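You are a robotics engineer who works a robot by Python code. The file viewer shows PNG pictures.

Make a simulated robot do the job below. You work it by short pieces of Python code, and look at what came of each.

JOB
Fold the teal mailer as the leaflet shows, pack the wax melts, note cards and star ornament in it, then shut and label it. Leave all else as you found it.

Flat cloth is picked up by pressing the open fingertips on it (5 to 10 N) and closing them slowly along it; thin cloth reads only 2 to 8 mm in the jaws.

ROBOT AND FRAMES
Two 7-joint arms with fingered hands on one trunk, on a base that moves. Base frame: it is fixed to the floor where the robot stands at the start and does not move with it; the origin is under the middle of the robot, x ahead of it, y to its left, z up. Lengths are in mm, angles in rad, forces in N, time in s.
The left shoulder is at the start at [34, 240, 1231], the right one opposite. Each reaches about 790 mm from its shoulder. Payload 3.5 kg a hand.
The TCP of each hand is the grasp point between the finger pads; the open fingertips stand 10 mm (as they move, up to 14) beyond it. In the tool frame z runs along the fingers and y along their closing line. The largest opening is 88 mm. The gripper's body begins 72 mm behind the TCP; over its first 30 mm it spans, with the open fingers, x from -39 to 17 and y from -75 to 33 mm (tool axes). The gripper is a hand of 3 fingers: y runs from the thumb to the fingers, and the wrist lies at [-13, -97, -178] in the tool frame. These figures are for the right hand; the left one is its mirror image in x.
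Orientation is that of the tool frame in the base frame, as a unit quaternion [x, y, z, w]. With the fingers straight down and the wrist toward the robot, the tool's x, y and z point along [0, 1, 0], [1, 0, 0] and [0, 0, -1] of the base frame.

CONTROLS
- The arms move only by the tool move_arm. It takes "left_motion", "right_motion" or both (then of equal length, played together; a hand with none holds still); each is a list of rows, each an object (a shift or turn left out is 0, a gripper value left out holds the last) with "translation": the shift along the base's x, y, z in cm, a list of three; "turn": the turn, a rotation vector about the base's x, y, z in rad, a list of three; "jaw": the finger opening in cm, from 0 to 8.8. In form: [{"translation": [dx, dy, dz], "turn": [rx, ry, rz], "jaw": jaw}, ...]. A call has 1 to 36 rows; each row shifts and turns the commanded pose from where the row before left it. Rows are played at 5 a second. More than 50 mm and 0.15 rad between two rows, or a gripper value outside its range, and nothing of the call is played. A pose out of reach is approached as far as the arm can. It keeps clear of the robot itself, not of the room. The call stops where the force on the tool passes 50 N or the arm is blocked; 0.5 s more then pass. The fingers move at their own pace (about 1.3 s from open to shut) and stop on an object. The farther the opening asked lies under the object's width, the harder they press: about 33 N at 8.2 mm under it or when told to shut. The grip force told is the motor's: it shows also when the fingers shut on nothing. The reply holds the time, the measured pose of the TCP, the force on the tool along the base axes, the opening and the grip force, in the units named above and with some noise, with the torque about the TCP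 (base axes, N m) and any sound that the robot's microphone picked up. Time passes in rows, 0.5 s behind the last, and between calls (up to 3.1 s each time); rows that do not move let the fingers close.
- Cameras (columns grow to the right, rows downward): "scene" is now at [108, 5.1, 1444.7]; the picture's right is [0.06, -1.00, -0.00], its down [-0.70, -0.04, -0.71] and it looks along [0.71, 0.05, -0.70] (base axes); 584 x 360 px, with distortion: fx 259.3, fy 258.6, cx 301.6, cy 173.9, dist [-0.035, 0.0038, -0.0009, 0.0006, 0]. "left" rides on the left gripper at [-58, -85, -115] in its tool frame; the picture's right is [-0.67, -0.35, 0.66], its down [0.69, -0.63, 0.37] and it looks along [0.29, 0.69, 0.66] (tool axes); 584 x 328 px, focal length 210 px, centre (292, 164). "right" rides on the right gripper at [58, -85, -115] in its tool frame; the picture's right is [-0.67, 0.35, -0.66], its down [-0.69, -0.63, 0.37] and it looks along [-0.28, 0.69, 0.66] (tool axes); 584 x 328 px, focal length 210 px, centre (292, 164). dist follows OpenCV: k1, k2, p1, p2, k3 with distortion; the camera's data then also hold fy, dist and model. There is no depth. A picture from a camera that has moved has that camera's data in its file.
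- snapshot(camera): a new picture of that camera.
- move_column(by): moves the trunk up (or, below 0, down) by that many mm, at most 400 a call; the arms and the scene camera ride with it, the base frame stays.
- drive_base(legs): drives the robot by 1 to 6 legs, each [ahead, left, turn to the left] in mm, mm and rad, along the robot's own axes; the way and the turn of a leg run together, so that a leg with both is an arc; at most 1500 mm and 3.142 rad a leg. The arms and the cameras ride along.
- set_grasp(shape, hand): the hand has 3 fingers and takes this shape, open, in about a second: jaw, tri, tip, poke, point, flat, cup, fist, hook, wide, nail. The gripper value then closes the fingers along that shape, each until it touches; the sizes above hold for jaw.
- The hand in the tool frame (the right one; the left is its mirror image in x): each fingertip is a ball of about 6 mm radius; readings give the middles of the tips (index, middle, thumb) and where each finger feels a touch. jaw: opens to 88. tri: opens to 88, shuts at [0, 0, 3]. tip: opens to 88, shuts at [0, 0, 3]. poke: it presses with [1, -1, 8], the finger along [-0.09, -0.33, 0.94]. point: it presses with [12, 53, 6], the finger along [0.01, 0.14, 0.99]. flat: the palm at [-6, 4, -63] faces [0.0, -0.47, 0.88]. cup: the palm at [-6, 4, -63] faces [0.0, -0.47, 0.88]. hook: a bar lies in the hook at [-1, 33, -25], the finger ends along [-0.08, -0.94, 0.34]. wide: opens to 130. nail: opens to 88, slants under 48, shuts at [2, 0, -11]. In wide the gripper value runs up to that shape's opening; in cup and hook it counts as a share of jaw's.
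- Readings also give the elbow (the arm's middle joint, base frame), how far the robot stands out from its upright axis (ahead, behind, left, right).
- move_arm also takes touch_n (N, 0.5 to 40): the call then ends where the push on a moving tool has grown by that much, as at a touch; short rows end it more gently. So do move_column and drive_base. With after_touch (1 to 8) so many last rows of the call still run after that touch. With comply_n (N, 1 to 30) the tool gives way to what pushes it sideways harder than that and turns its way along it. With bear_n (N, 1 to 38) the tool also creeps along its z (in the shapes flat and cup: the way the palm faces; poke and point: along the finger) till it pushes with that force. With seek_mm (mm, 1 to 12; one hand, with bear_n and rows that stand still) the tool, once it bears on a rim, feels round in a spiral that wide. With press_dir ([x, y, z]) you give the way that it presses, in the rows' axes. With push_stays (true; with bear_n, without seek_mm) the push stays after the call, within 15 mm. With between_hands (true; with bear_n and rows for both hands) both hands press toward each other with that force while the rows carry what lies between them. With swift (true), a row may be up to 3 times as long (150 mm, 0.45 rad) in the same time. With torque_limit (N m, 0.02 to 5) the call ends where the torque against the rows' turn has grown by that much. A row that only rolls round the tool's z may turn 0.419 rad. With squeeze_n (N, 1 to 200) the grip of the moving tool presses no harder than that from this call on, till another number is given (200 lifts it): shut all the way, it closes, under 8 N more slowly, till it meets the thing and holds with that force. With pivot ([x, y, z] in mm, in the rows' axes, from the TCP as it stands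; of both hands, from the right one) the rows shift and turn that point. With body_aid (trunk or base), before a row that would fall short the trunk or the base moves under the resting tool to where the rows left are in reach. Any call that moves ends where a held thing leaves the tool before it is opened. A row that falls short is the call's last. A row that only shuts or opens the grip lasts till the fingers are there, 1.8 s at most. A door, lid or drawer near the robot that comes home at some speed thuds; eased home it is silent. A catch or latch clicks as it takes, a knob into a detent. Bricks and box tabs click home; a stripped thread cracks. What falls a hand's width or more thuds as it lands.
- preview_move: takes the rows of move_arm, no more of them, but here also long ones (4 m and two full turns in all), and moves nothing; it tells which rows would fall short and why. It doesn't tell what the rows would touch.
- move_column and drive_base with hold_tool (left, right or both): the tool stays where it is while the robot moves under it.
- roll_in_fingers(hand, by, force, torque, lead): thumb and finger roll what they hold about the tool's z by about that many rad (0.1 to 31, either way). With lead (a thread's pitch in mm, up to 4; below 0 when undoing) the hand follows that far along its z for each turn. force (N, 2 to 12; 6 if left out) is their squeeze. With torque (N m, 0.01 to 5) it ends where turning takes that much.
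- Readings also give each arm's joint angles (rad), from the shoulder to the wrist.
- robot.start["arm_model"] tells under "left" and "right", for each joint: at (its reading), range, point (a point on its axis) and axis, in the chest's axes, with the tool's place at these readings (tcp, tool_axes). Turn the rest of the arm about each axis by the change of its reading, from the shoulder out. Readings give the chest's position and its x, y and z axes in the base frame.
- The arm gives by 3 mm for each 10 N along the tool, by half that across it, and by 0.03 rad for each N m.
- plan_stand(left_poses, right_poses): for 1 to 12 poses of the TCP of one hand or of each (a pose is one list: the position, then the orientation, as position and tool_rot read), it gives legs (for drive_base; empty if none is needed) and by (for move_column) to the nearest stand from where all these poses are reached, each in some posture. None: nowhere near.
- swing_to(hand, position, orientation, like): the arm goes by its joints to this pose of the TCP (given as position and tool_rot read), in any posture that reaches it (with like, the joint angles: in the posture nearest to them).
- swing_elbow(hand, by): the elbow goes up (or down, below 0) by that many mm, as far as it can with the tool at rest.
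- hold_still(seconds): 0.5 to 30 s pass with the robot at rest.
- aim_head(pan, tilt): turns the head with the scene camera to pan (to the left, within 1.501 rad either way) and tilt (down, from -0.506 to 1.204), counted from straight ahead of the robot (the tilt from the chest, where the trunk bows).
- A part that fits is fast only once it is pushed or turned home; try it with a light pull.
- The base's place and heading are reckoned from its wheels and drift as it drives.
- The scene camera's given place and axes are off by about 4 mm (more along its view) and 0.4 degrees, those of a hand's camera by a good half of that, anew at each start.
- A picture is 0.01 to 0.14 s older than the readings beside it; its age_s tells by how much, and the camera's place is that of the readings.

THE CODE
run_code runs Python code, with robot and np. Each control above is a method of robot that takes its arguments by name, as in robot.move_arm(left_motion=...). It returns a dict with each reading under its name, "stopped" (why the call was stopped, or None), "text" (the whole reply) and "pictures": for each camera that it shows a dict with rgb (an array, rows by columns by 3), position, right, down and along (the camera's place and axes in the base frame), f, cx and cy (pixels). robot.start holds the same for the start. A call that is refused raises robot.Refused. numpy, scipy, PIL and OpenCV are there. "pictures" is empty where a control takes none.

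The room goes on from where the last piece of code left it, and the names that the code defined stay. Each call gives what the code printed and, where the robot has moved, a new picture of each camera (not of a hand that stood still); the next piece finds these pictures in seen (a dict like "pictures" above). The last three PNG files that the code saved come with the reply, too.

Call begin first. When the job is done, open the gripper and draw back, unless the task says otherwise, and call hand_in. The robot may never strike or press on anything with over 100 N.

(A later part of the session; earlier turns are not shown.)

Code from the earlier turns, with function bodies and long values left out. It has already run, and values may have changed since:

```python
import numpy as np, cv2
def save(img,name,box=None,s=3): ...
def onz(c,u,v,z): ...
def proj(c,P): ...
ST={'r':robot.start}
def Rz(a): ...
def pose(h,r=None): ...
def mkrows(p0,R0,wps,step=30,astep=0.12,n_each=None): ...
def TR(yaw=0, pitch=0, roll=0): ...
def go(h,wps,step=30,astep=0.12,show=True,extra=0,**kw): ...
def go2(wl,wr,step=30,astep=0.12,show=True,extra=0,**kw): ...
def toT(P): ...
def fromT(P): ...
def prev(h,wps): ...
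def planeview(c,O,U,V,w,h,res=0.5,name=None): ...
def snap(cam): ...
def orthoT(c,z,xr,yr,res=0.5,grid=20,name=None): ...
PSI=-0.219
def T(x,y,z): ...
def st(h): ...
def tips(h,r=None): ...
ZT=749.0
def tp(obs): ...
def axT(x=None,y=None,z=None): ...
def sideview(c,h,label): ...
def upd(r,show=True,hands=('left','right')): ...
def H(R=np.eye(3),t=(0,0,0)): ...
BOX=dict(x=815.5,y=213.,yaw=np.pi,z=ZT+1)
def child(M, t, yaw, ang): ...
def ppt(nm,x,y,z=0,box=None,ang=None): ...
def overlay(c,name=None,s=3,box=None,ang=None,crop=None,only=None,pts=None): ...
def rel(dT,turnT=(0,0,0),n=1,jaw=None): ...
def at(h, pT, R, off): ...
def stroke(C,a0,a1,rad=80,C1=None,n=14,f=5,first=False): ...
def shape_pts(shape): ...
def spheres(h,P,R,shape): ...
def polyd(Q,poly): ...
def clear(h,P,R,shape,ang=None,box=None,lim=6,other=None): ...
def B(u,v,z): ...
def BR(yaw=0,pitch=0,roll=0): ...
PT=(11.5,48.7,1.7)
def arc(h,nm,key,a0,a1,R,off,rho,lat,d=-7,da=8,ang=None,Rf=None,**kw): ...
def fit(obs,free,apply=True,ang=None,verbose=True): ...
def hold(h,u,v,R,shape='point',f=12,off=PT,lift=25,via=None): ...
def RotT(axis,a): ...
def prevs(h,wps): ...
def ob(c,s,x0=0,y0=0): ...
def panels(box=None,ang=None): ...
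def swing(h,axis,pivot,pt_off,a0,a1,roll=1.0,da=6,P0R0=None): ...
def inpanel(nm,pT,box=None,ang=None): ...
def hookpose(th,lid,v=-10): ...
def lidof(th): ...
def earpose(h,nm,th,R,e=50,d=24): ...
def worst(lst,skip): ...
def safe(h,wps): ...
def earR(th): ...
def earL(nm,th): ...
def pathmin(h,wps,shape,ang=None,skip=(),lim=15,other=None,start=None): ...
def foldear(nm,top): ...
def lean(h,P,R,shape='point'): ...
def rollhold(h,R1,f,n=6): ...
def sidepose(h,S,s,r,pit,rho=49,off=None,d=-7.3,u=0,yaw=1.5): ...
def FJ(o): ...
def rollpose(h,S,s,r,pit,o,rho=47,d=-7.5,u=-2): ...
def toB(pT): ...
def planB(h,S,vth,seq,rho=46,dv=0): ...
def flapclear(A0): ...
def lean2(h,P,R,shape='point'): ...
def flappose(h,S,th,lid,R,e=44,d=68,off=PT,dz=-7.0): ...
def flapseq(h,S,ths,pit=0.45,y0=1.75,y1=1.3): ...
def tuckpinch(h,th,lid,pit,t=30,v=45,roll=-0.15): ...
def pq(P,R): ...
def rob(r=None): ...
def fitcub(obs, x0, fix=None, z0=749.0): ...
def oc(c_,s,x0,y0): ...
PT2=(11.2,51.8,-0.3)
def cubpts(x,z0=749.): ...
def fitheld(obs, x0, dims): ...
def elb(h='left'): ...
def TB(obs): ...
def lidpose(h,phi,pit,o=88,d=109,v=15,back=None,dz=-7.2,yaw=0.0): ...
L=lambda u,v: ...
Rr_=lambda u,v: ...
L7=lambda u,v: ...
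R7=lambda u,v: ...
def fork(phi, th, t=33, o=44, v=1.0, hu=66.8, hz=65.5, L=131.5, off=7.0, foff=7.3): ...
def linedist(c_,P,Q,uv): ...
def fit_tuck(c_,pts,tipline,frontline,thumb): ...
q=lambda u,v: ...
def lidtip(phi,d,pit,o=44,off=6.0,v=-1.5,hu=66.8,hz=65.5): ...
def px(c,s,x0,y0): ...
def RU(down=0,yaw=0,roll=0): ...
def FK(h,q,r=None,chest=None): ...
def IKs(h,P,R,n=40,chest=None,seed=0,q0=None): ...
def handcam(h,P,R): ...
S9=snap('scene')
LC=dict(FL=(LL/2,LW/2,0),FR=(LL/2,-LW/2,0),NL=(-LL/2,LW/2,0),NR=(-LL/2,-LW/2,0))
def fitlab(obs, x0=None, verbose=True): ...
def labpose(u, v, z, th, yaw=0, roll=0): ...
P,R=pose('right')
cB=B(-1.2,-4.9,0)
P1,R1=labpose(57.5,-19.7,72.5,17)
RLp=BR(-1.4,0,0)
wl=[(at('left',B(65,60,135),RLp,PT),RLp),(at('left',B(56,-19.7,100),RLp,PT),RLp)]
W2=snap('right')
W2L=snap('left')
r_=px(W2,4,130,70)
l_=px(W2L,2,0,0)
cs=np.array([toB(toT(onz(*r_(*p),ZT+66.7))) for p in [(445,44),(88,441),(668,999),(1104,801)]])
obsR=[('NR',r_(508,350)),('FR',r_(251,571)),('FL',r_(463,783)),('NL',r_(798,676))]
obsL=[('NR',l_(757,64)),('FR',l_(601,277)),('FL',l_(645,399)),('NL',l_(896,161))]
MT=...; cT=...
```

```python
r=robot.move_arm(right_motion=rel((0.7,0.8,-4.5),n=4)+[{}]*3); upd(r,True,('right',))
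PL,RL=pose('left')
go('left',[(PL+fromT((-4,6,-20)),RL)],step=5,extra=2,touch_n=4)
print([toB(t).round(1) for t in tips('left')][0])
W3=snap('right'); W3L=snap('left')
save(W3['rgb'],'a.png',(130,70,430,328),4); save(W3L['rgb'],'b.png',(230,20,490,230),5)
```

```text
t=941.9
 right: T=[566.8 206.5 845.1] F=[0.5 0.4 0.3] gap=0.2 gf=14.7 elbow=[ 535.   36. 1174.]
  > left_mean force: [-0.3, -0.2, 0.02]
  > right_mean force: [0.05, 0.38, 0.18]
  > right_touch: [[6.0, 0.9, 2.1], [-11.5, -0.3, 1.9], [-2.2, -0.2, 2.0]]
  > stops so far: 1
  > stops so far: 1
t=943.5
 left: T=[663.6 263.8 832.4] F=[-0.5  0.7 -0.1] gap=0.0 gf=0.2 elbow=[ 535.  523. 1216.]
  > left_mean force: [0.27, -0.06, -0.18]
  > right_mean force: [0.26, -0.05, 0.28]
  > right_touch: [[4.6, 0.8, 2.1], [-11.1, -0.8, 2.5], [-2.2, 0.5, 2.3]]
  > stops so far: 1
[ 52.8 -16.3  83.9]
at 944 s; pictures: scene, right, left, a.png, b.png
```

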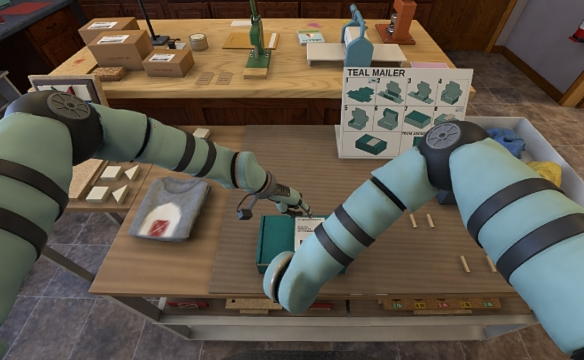

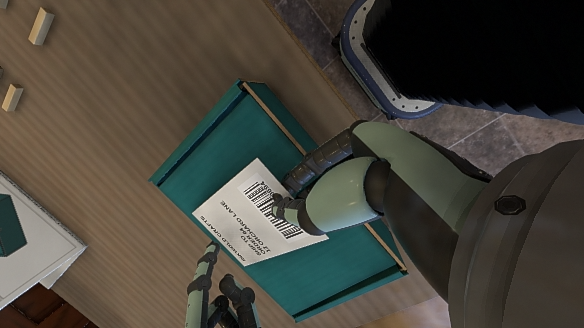

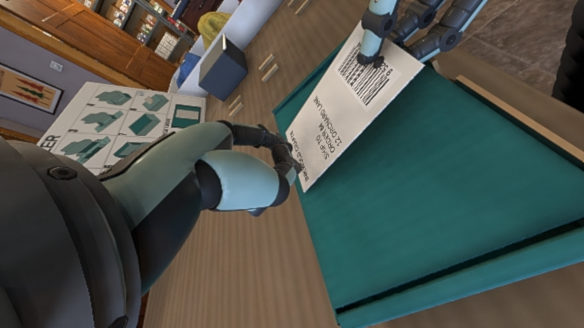

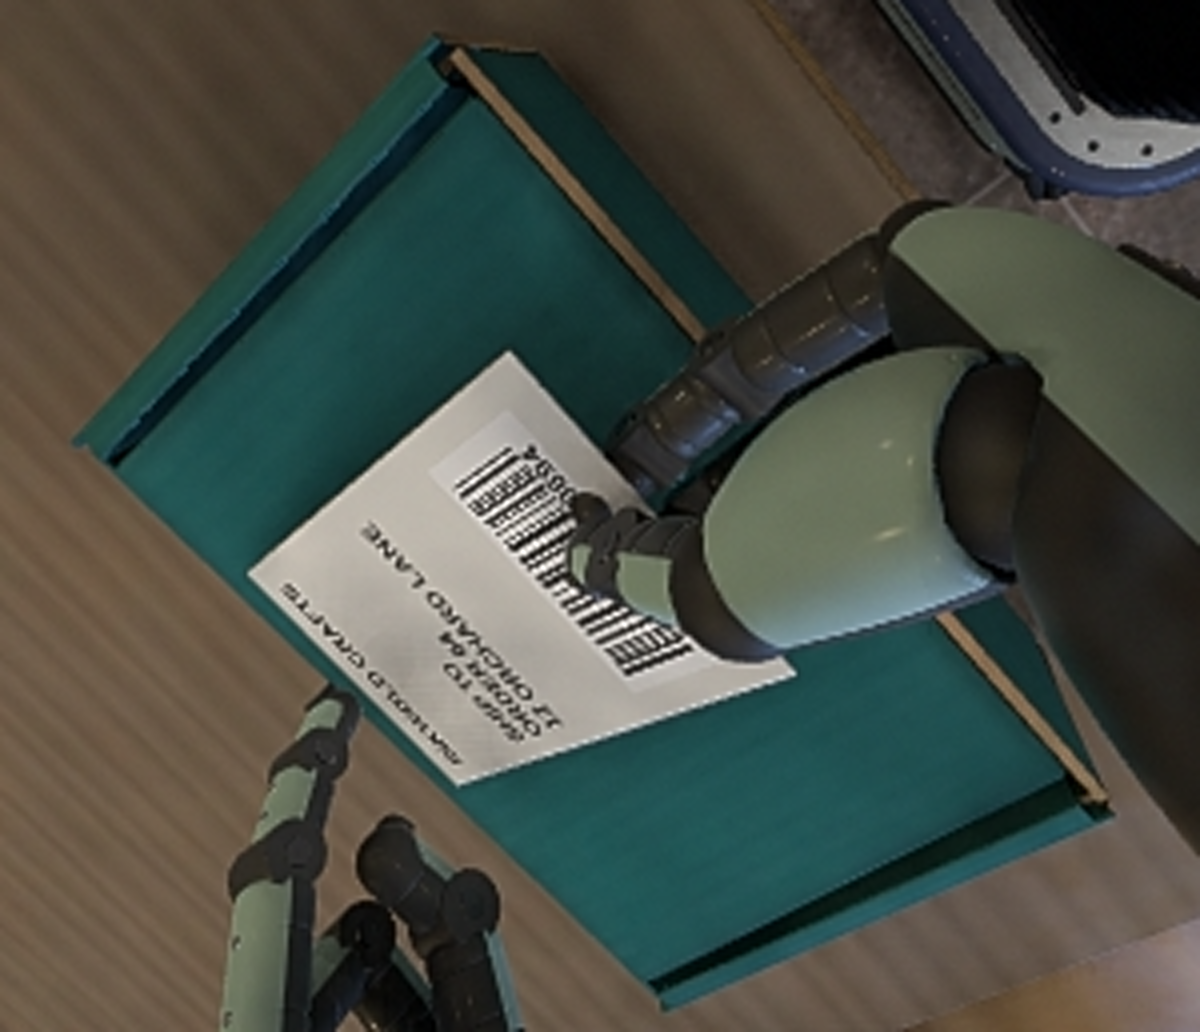

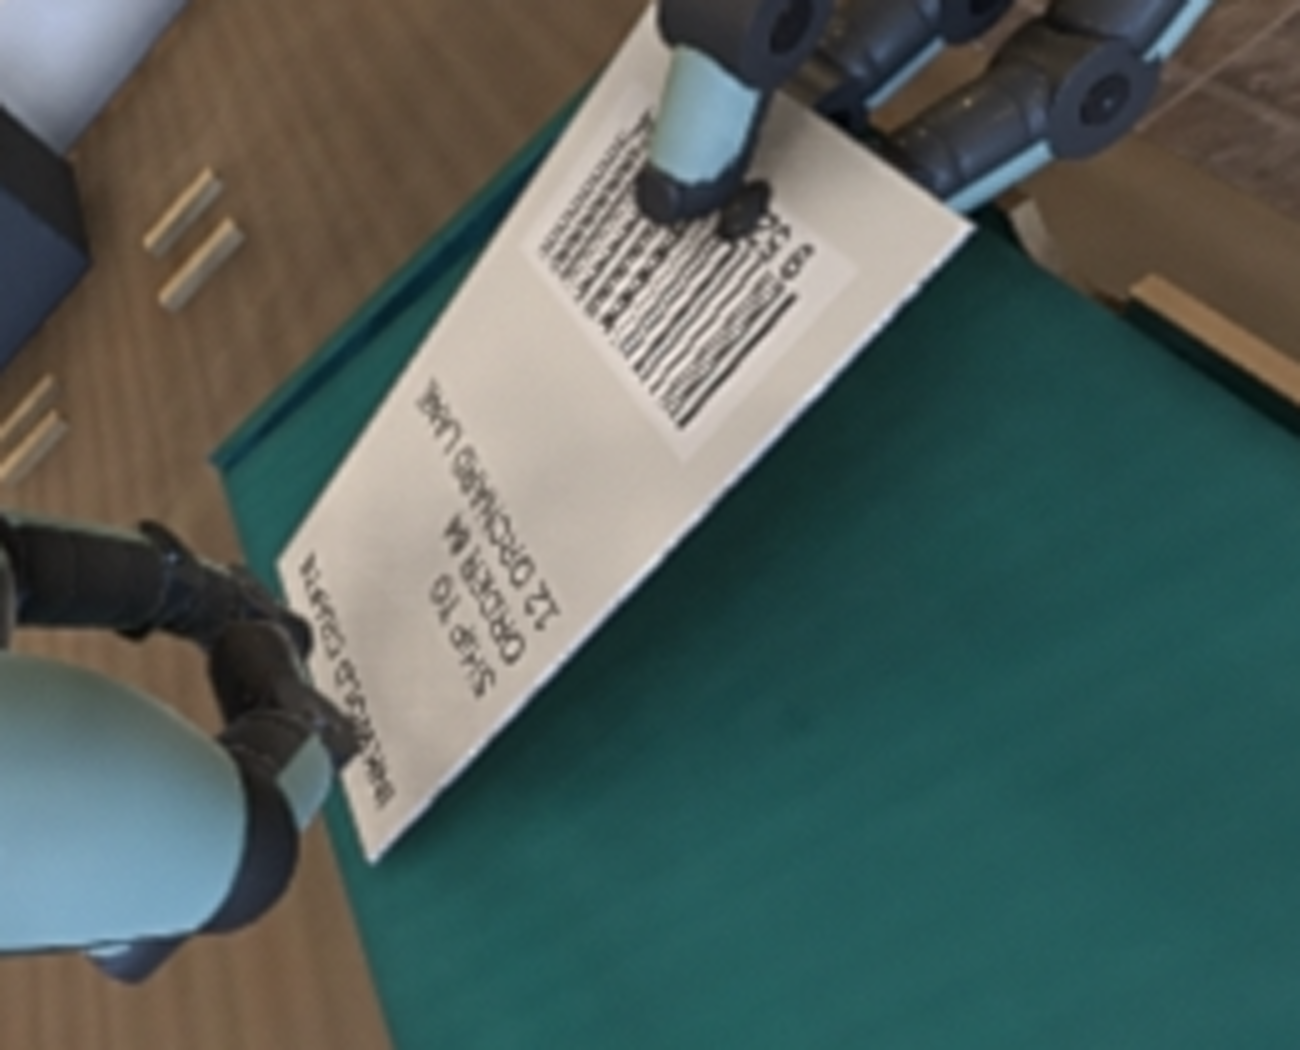

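```python
r_=px(W3,4,130,70); l_=px(W3L,5,230,20)
obsR=[('NR',r_(509,350)),('FR',r_(248,574)),('FL',r_(458,786)),('NL',r_(798,676))]
obsL=[('FR',l_(277,563)),('FL',l_(372,865)),('NL',l_(977,229))]
cT,MT=fitlab(obsR+obsL); print('  far corners',[toB(cT+MT@np.array(LC[k])).round(1) for k in ('FL','FR')])
print('tip',[toB(toT(onz(*r_(332,711),ZT+z))).round(1) for z in (82,84)])
tp_=tips('left')[0]
print(proj(W3L,fromT(tp_))[0]*5-[1150,100], proj(W3,fromT(tp_))[0]*4-[520,280])
```

```text
centre [612.  207.4 833.1] yaw,pitch(down),roll deg [ 0.1 16.2  0.6] res [0.97 0.26 0.39 1.12 0.38 0.83 0.64]
  far corners [array([58.8, 18.5, 68.5]), array([ 57.8, -57.7,  67.8])]
tip [array([ 55. , -20.9,  82. ]), array([ 52.6, -21.4,  84. ])]
[284.038 653.407] [345.952 724.231]
at 944 s; pictures: none, as the robot has not moved
```

```python
r=robot.move_arm(left_motion=rel((-1.5,0,-5),n=2)+[{}]*2); upd(r,False)
r=robot.move_arm(left_motion=[{}]*12,bear_n=3,press_dir=[0,0,-1],push_stays=True); upd(r)
print([toB(t).round(1) for t in tips('left')][0])
W4=snap('right'); W4L=snap('left')
save(W4['rgb'],'a.png',(130,70,430,328),4); save(W4L['rgb'],'b.png',(230,0,490,230),5)
```

```text
> stops so far: 1
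t=947.3
 left: T=[663.  262.3 821. ] F=[ 0.8 -0.4  4.3] gap=80.7 gf=0.1 elbow=[ 532.  525. 1201.]
 right: T=[566.6 206.6 845.1] F=[-0.2 -1.1 -0.9] gap=0.2 gf=14.9 elbow=[ 535.   36. 1174.]
  > left_mean force: [0.15, 0.26, 1.65]
  > left_still pressing with: 3
  > left_touch: [[-15.6, 55.9, 3.4], -, -]
  > right_mean force: [0.01, -0.17, -0.11]
  > right_touch: [[4.7, 1.6, 1.7], [-10.9, -0.9, 2.5], [-1.7, -0.4, 1.7]]
  > stops so far: 1
[ 53.2 -19.   71.8]
at 947 s; pictures: scene, left, a.png, b.png
```

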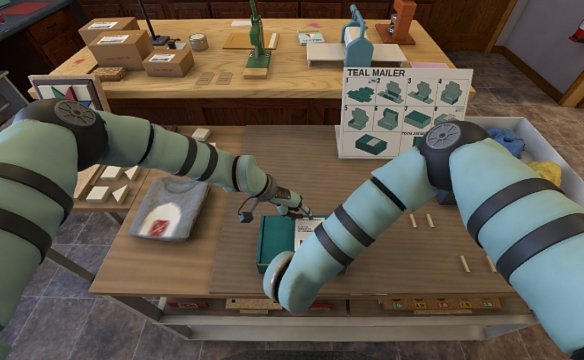

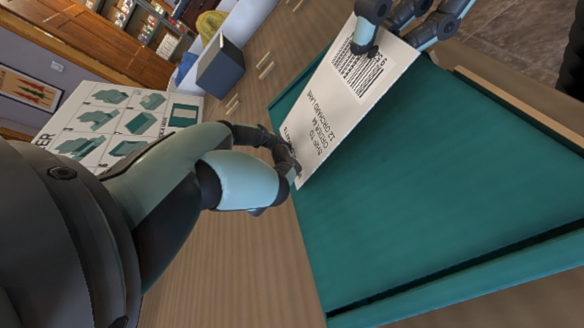

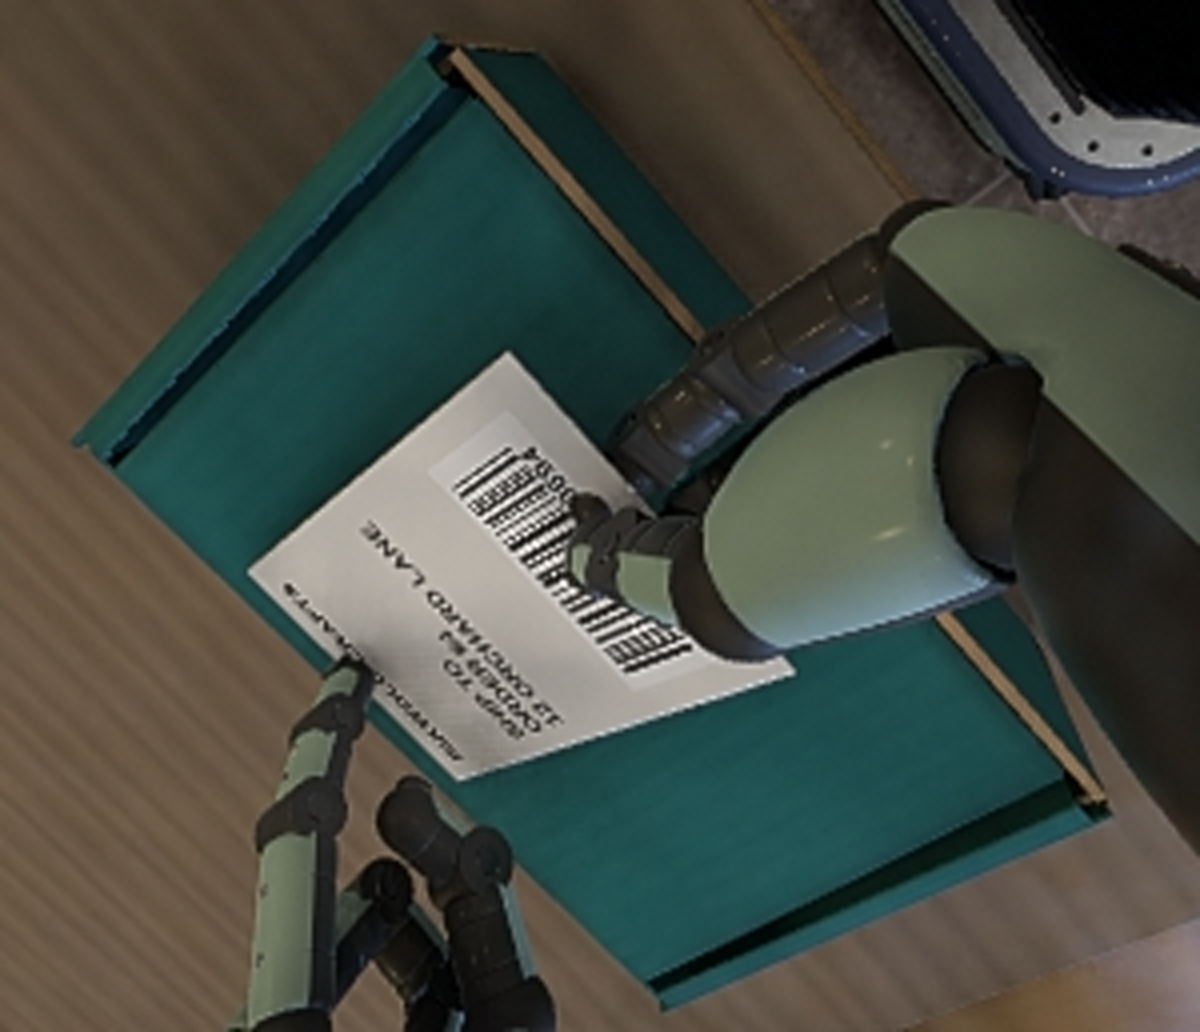

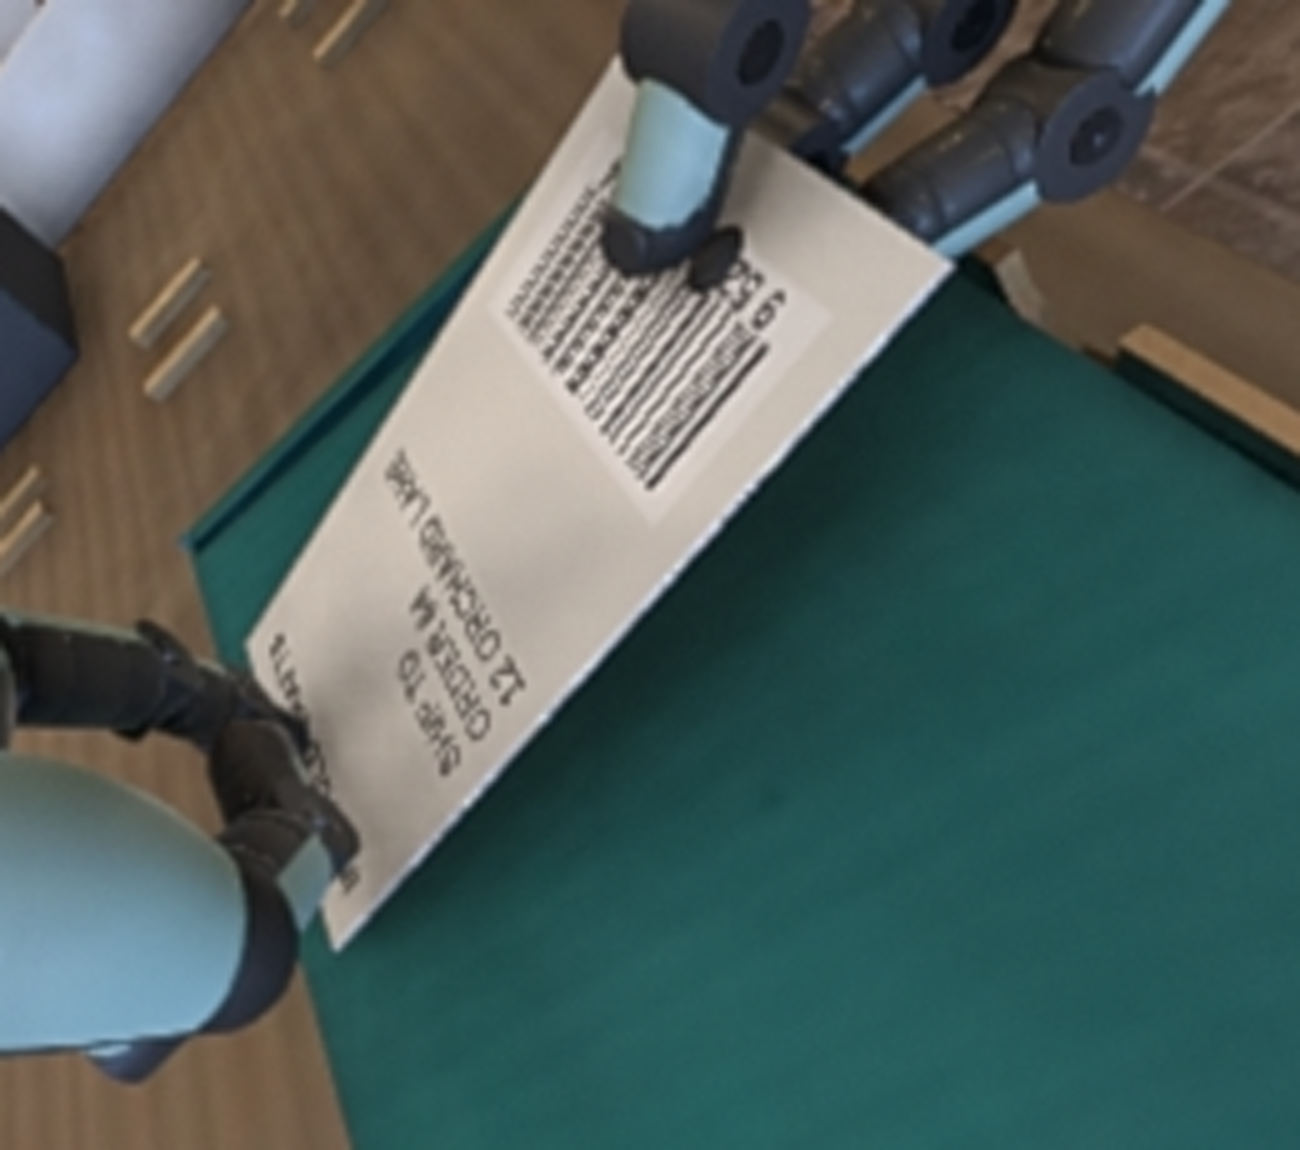

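```python
PR,RR=pose('right')
print(pathmin('right',[(PR+fromT((-40,0,0)),RR)],('jaw',9),lim=12))
r=robot.move_arm(right_motion=[{'jaw':0.9}]+[{}]*4+rel((-24,0,0),n=12)+rel((-16,0,4),n=3)+[{}]*3); upd(r)
print([toB(t).round(1) for t in tips('left')][0])
W5=snap('right'); W5L=snap('left')
save(W5['rgb'],'a.png',(100,70,400,328),4); save(W5L['rgb'],'b.png',(230,0,490,230),5)
```

```text
{'front': ('mid2', 6.2, 0), 'lid': ('mid2', 9.9, 0), 'tuck': ('mid2', 9.9, 0)}
t=952.9
 left: T=[662.7 262.5 819. ] F=[-0.3  1.1  2.9] gap=0.1 gf=0.0 elbow=[ 534.  521. 1204.]
 right: T=[526.3 206.4 850.1] F=[0.6 0.1 0.4] gap=7.6 gf=0.3 elbow=[ 534.   53. 1175.]
  > left_mean force: [0.33, 0.68, 2.38]
  > left_still pressing with: 3
  > left_touch: [[-11.0, 52.8, 4.3], -, -]
  > right_mean force: [0.15, -0.12, -0.28]
  > stops so far: 1
[ 52.2 -19.5  70.5]
at 953 s; pictures: scene, right, left, a.png, b.png
```

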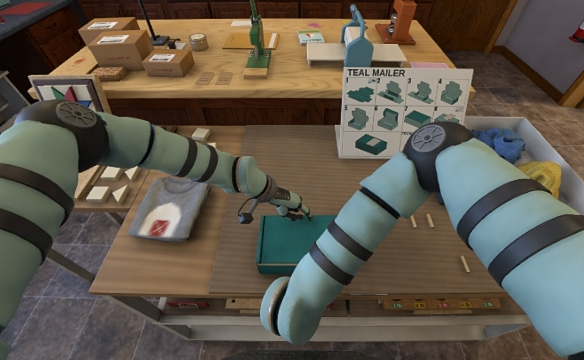

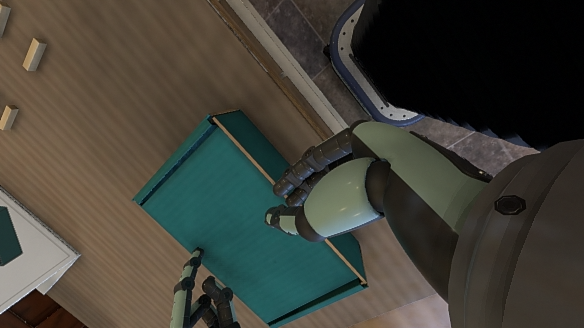

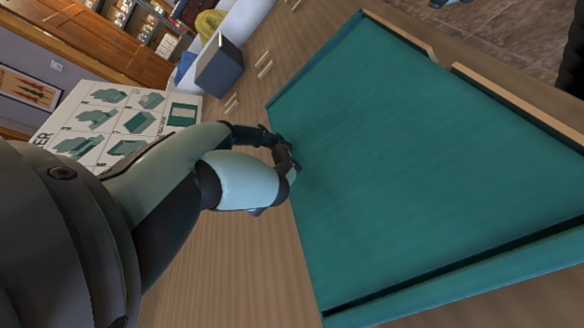

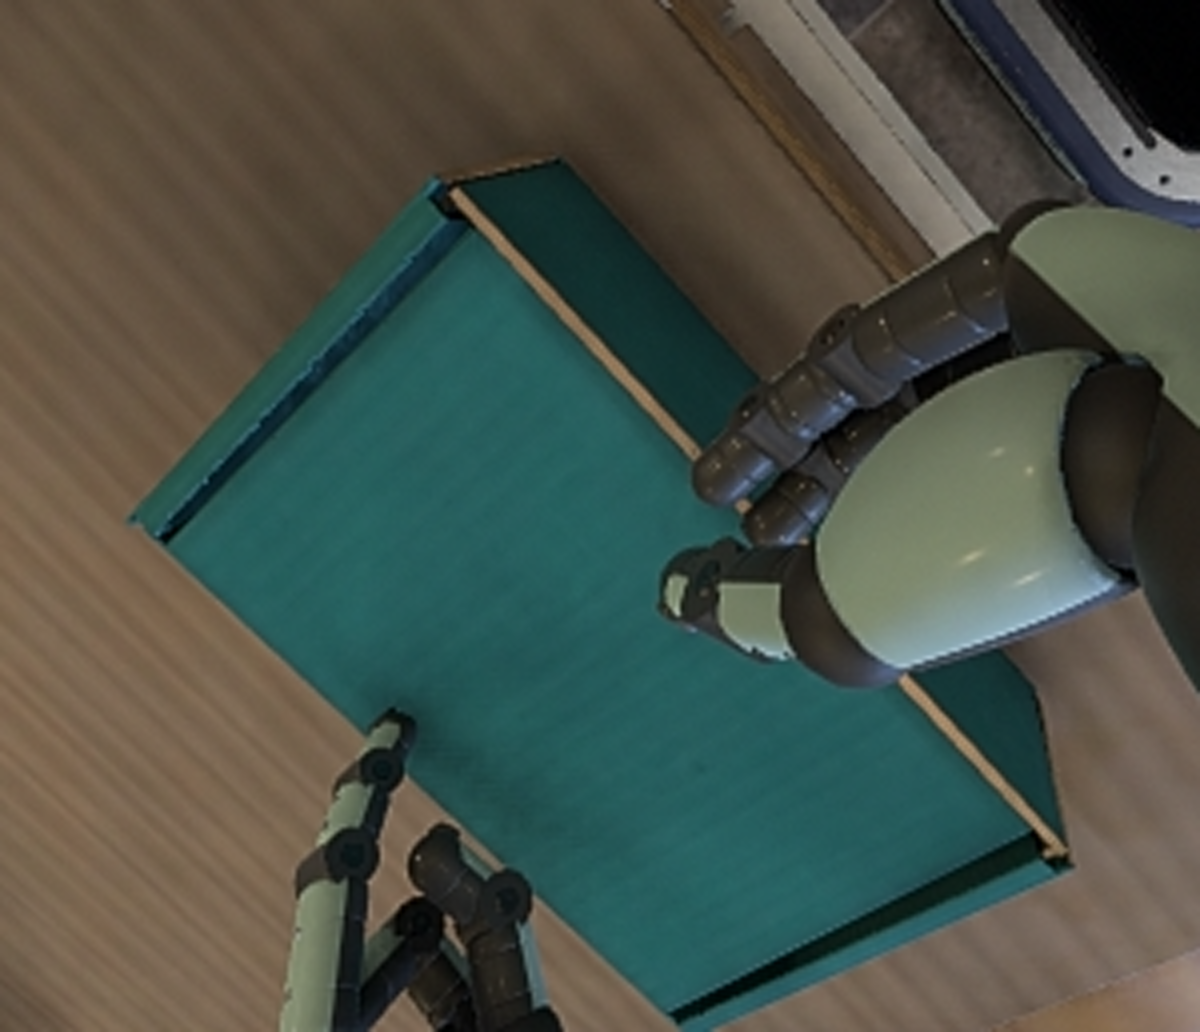

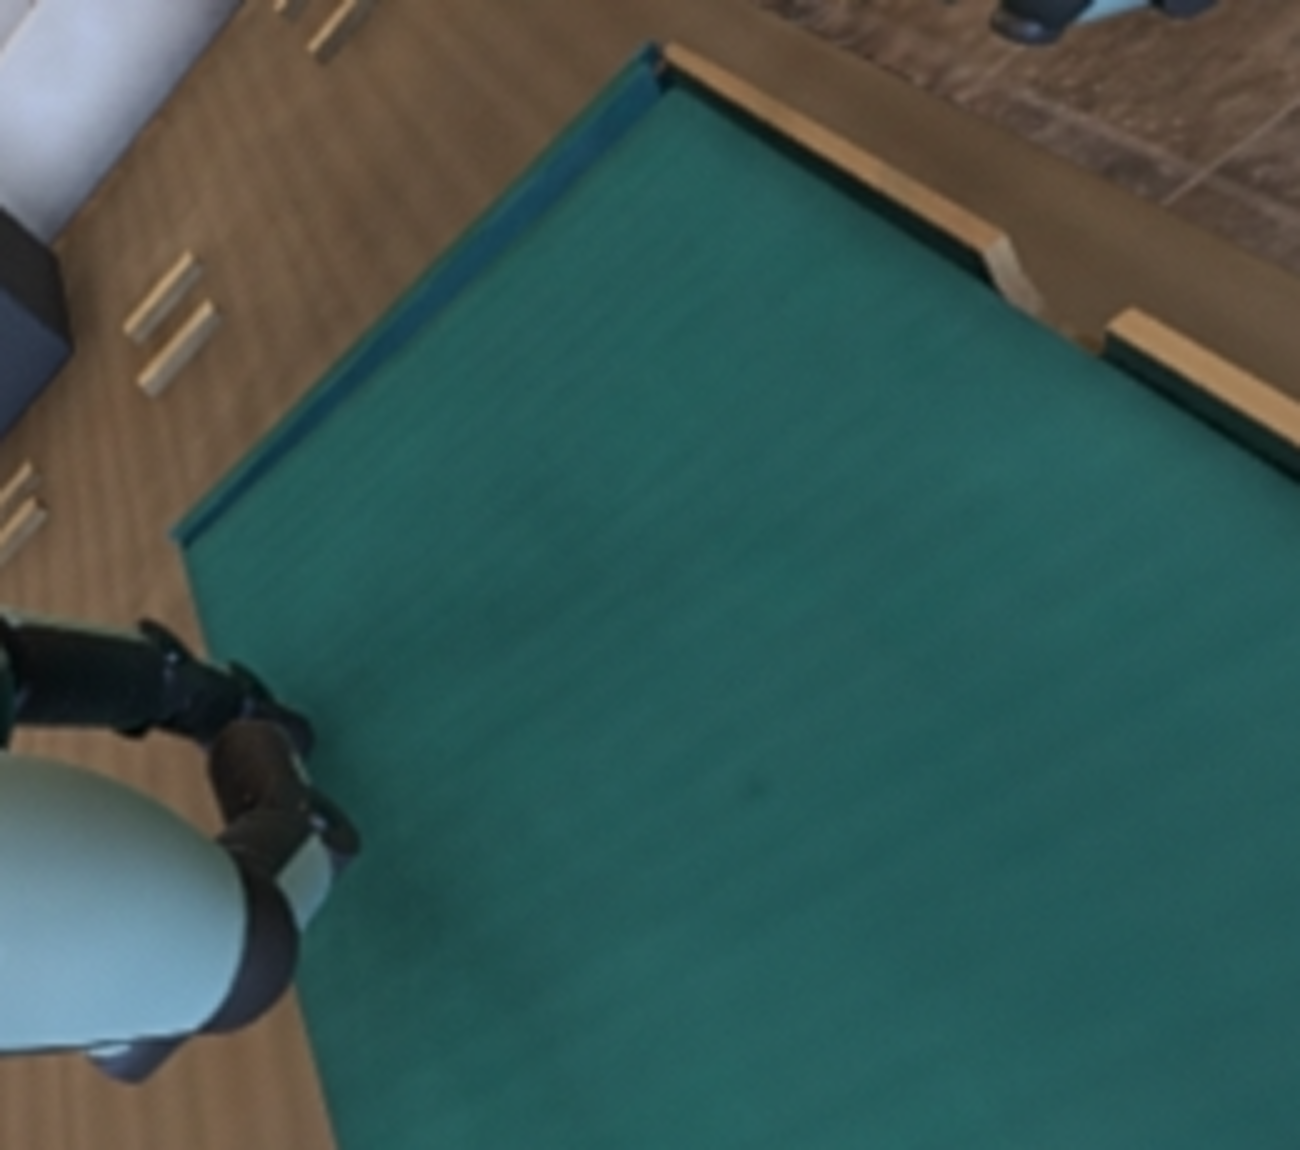

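```python
print(ST['r']['text'])
r=robot.move_arm(left_motion=rel((0,0,6),n=6)+rel((0,0,24),n=4)+[{}]*3); upd(r)
W6=snap('right'); W6L=snap('left'); W6S=snap('scene')
save(W6['rgb'],'a.png',None,3); save(W6L['rgb'],'b.png',None,2); save(W6S['rgb'],'c.png',None,3)
```

```text
t: 952.9
left_position: [703.9, 112.3, 819.0]
left_tool_rot: [1.0, -0.019, -0.001, 0.003]
left_wrist_force: [-0.1, 1.1, 2.9]
left_mean force: [0.33, 0.68, 2.38]
left_still pressing with: 3
left_moment: [-0.1, 0.03, 0.01]
left_finger_gap: 0.1
left_gripper_force: 0.0
left_shape: point
left_fingertips: [[-11.8, 53.8, -0.2], [7.6, -5.9, -47.7], [-14.6, 25.9, -22.9]]
left_touch: [[-11.0, 52.8, 4.3], -, -]
left_joint angles: [1.623, 0.588, -2.107, 1.44, -0.449, 0.264, 1.847]
left_elbow: [634.9, 392.7, 1204.3]
right_position: [558.6, 87.1, 850.1]
right_tool_rot: [-0.552, 0.619, -0.471, 0.3]
right_wrist_force: [0.6, 0.0, 0.4]
right_mean force: [0.15, -0.12, -0.28]
right_moment: [-0.02, 0.01, -0.01]
right_finger_gap: 7.6
right_gripper_force: 0.3
right_shape: jaw
right_fingertips: [[4.7, 9.5, 4.3], [-9.4, 10.2, 2.7], [-0.1, -11.0, 2.8]]
right_joint angles: [1.641, 0.188, -1.991, 2.032, 1.389, -1.758, -0.22]
right_elbow: [533.2, -64.0, 1175.4]
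right joints allow a turn about the tool's z of: [3.665, -0.873]
trunk travel left (down, up): [-269.0, 185.0]
robot x, y, heading: [224.5, 186.4, -0.219]
stands out: [528.0, 237.0, 369.0, 306.0]
chest position: [224.2, 184.4, 1195.2]
chest axes: [[0.9722, -0.2147, -0.0935], [0.2156, 0.9765, -0.0007], [0.0915, -0.0195, 0.9956]]
head pan, tilt: [-0.002, 0.75]
stops so far: 1
t=955.6
 left: T=[662.7 262.4 848.1] F=[-0.1  0.1  1.2] gap=0.1 gf=0.0 elbow=[ 534.  522. 1231.]
 right: T=[526.5 206.3 850. ] F=[-0.5  0.2  0.5] gap=7.6 gf=0.0 elbow=[ 534.   53. 1175.]
  > left_mean force: [0.23, -0.05, 0.23]
  > right_mean force: [-0.1, 0.17, 0.21]
  > stops so far: 1
at 956 s; pictures: scene, left, a.png, b.png, c.png
```

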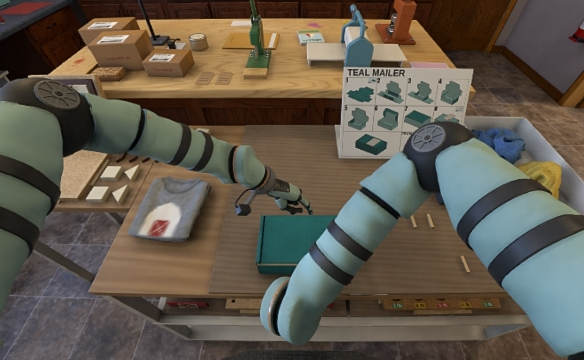

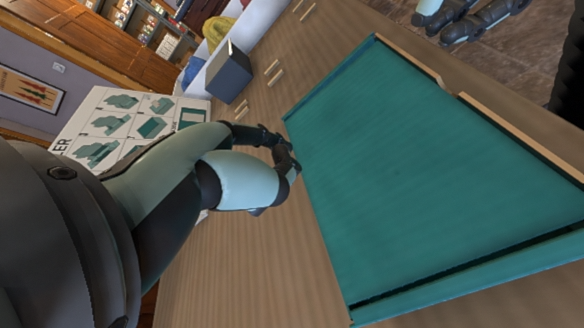

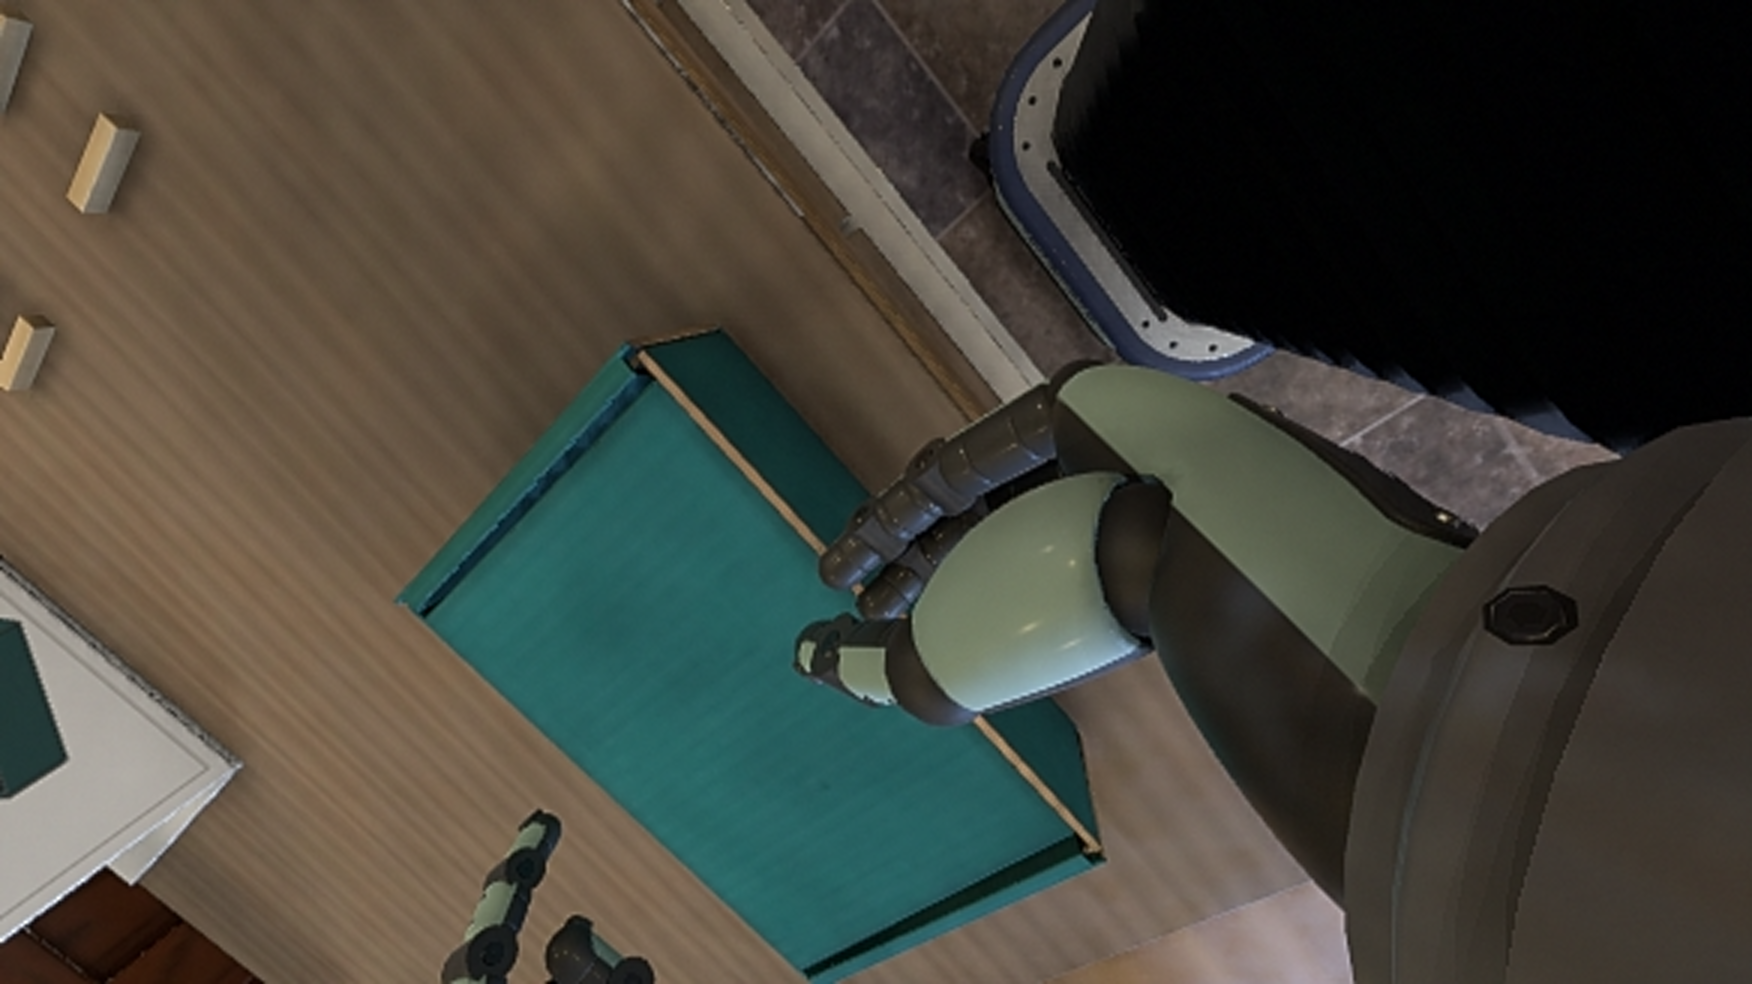

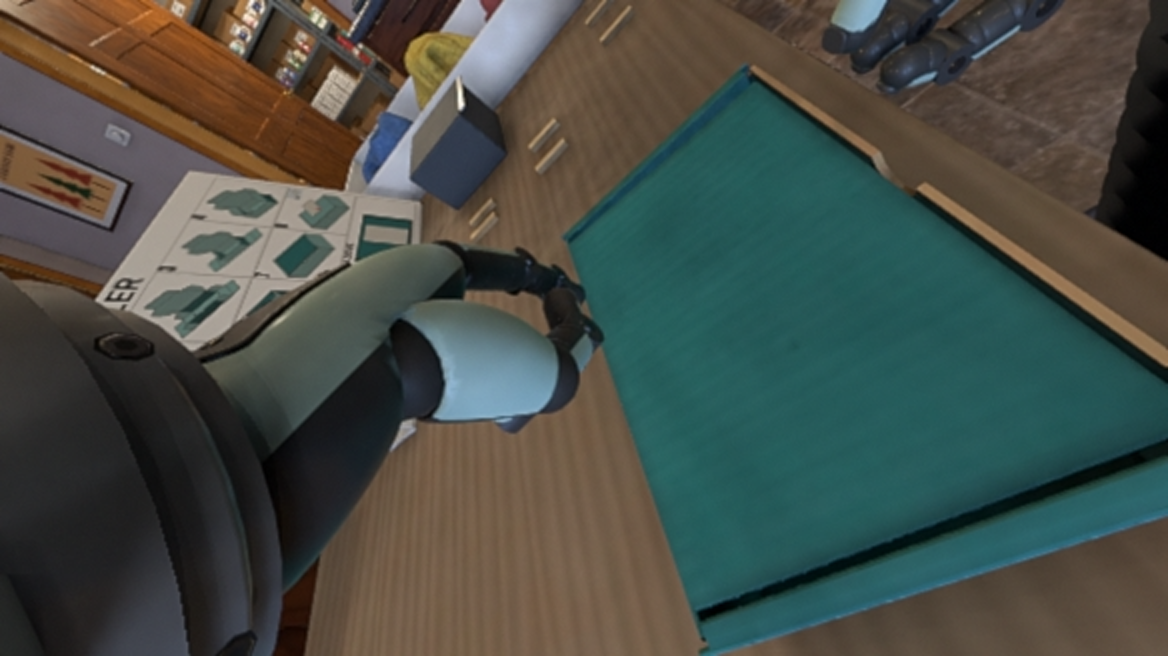

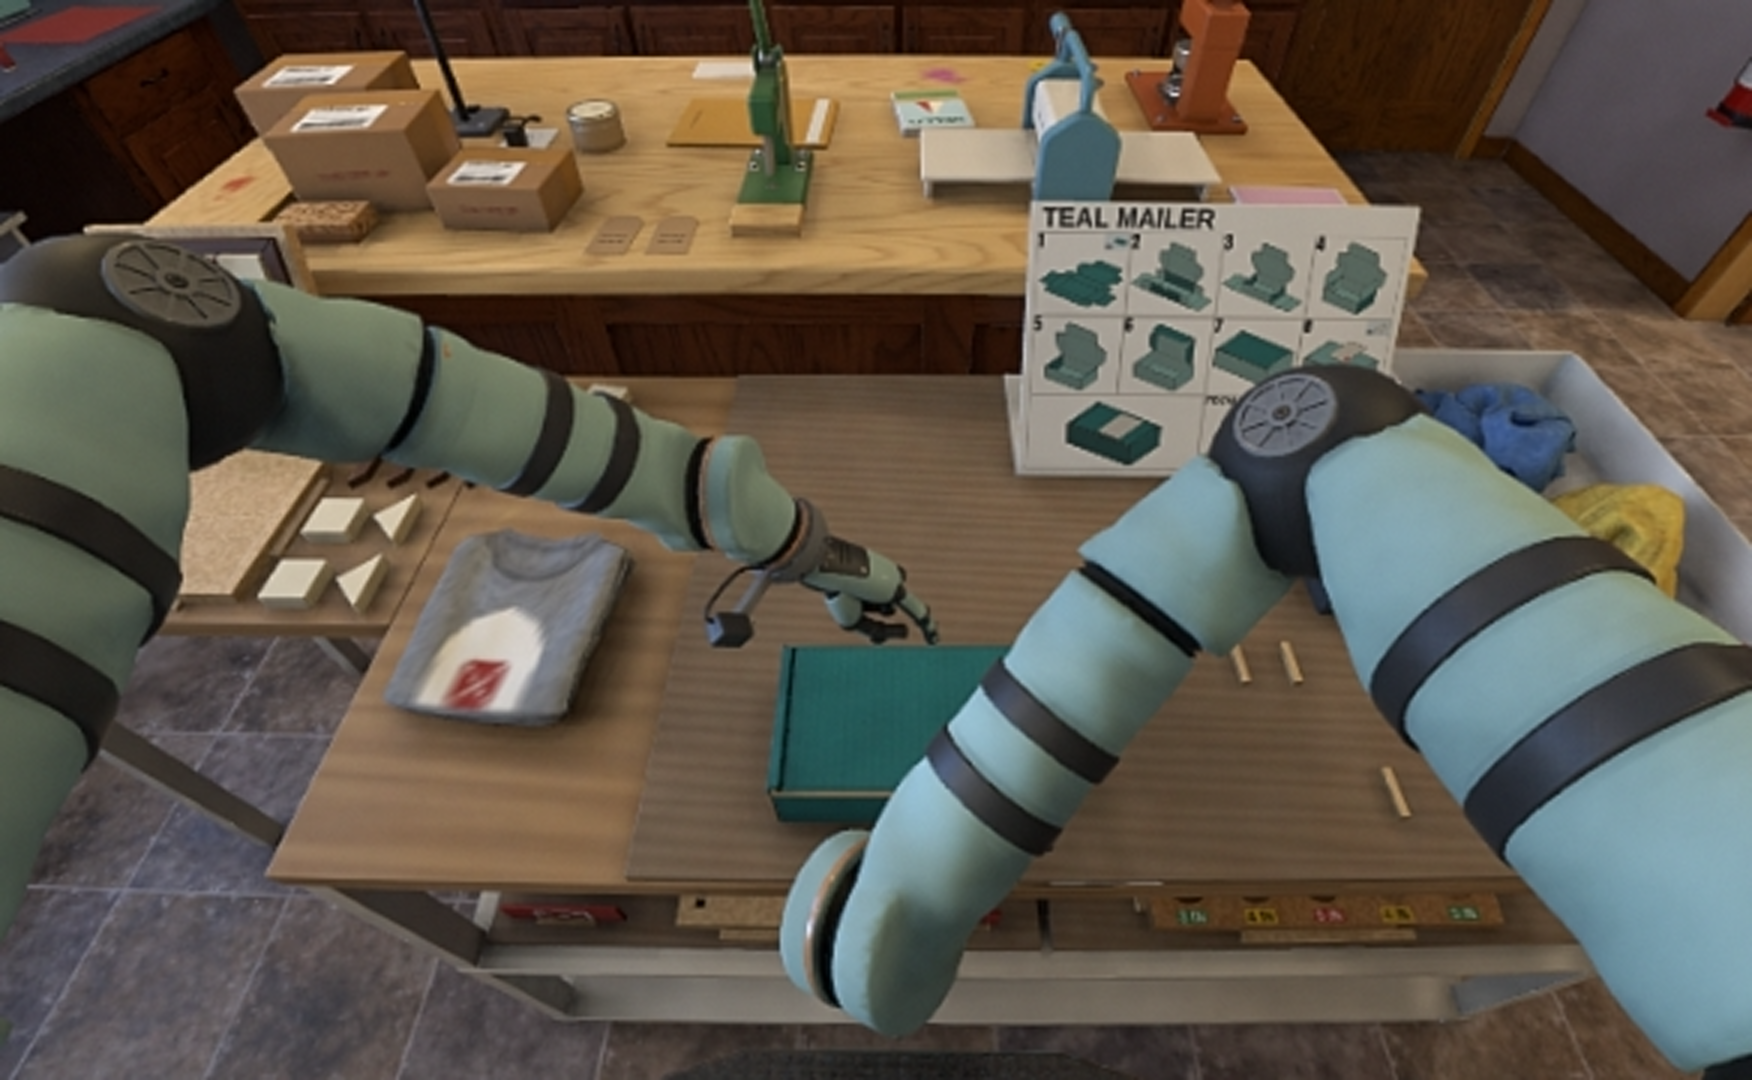

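```python
A=S9['rgb']; Bm=W6S['rgb']
save(np.vstack([A[270:345,200:520],Bm[270:345,200:520]]),'a.png',None,5)
save(np.vstack([A[0:130],Bm[0:130]]),'b.png',None,3)
save(W6['rgb'],'c.png',(190,0,350,150),7)
```

```text
at 956 s; pictures: a.png, b.png, c.png
```

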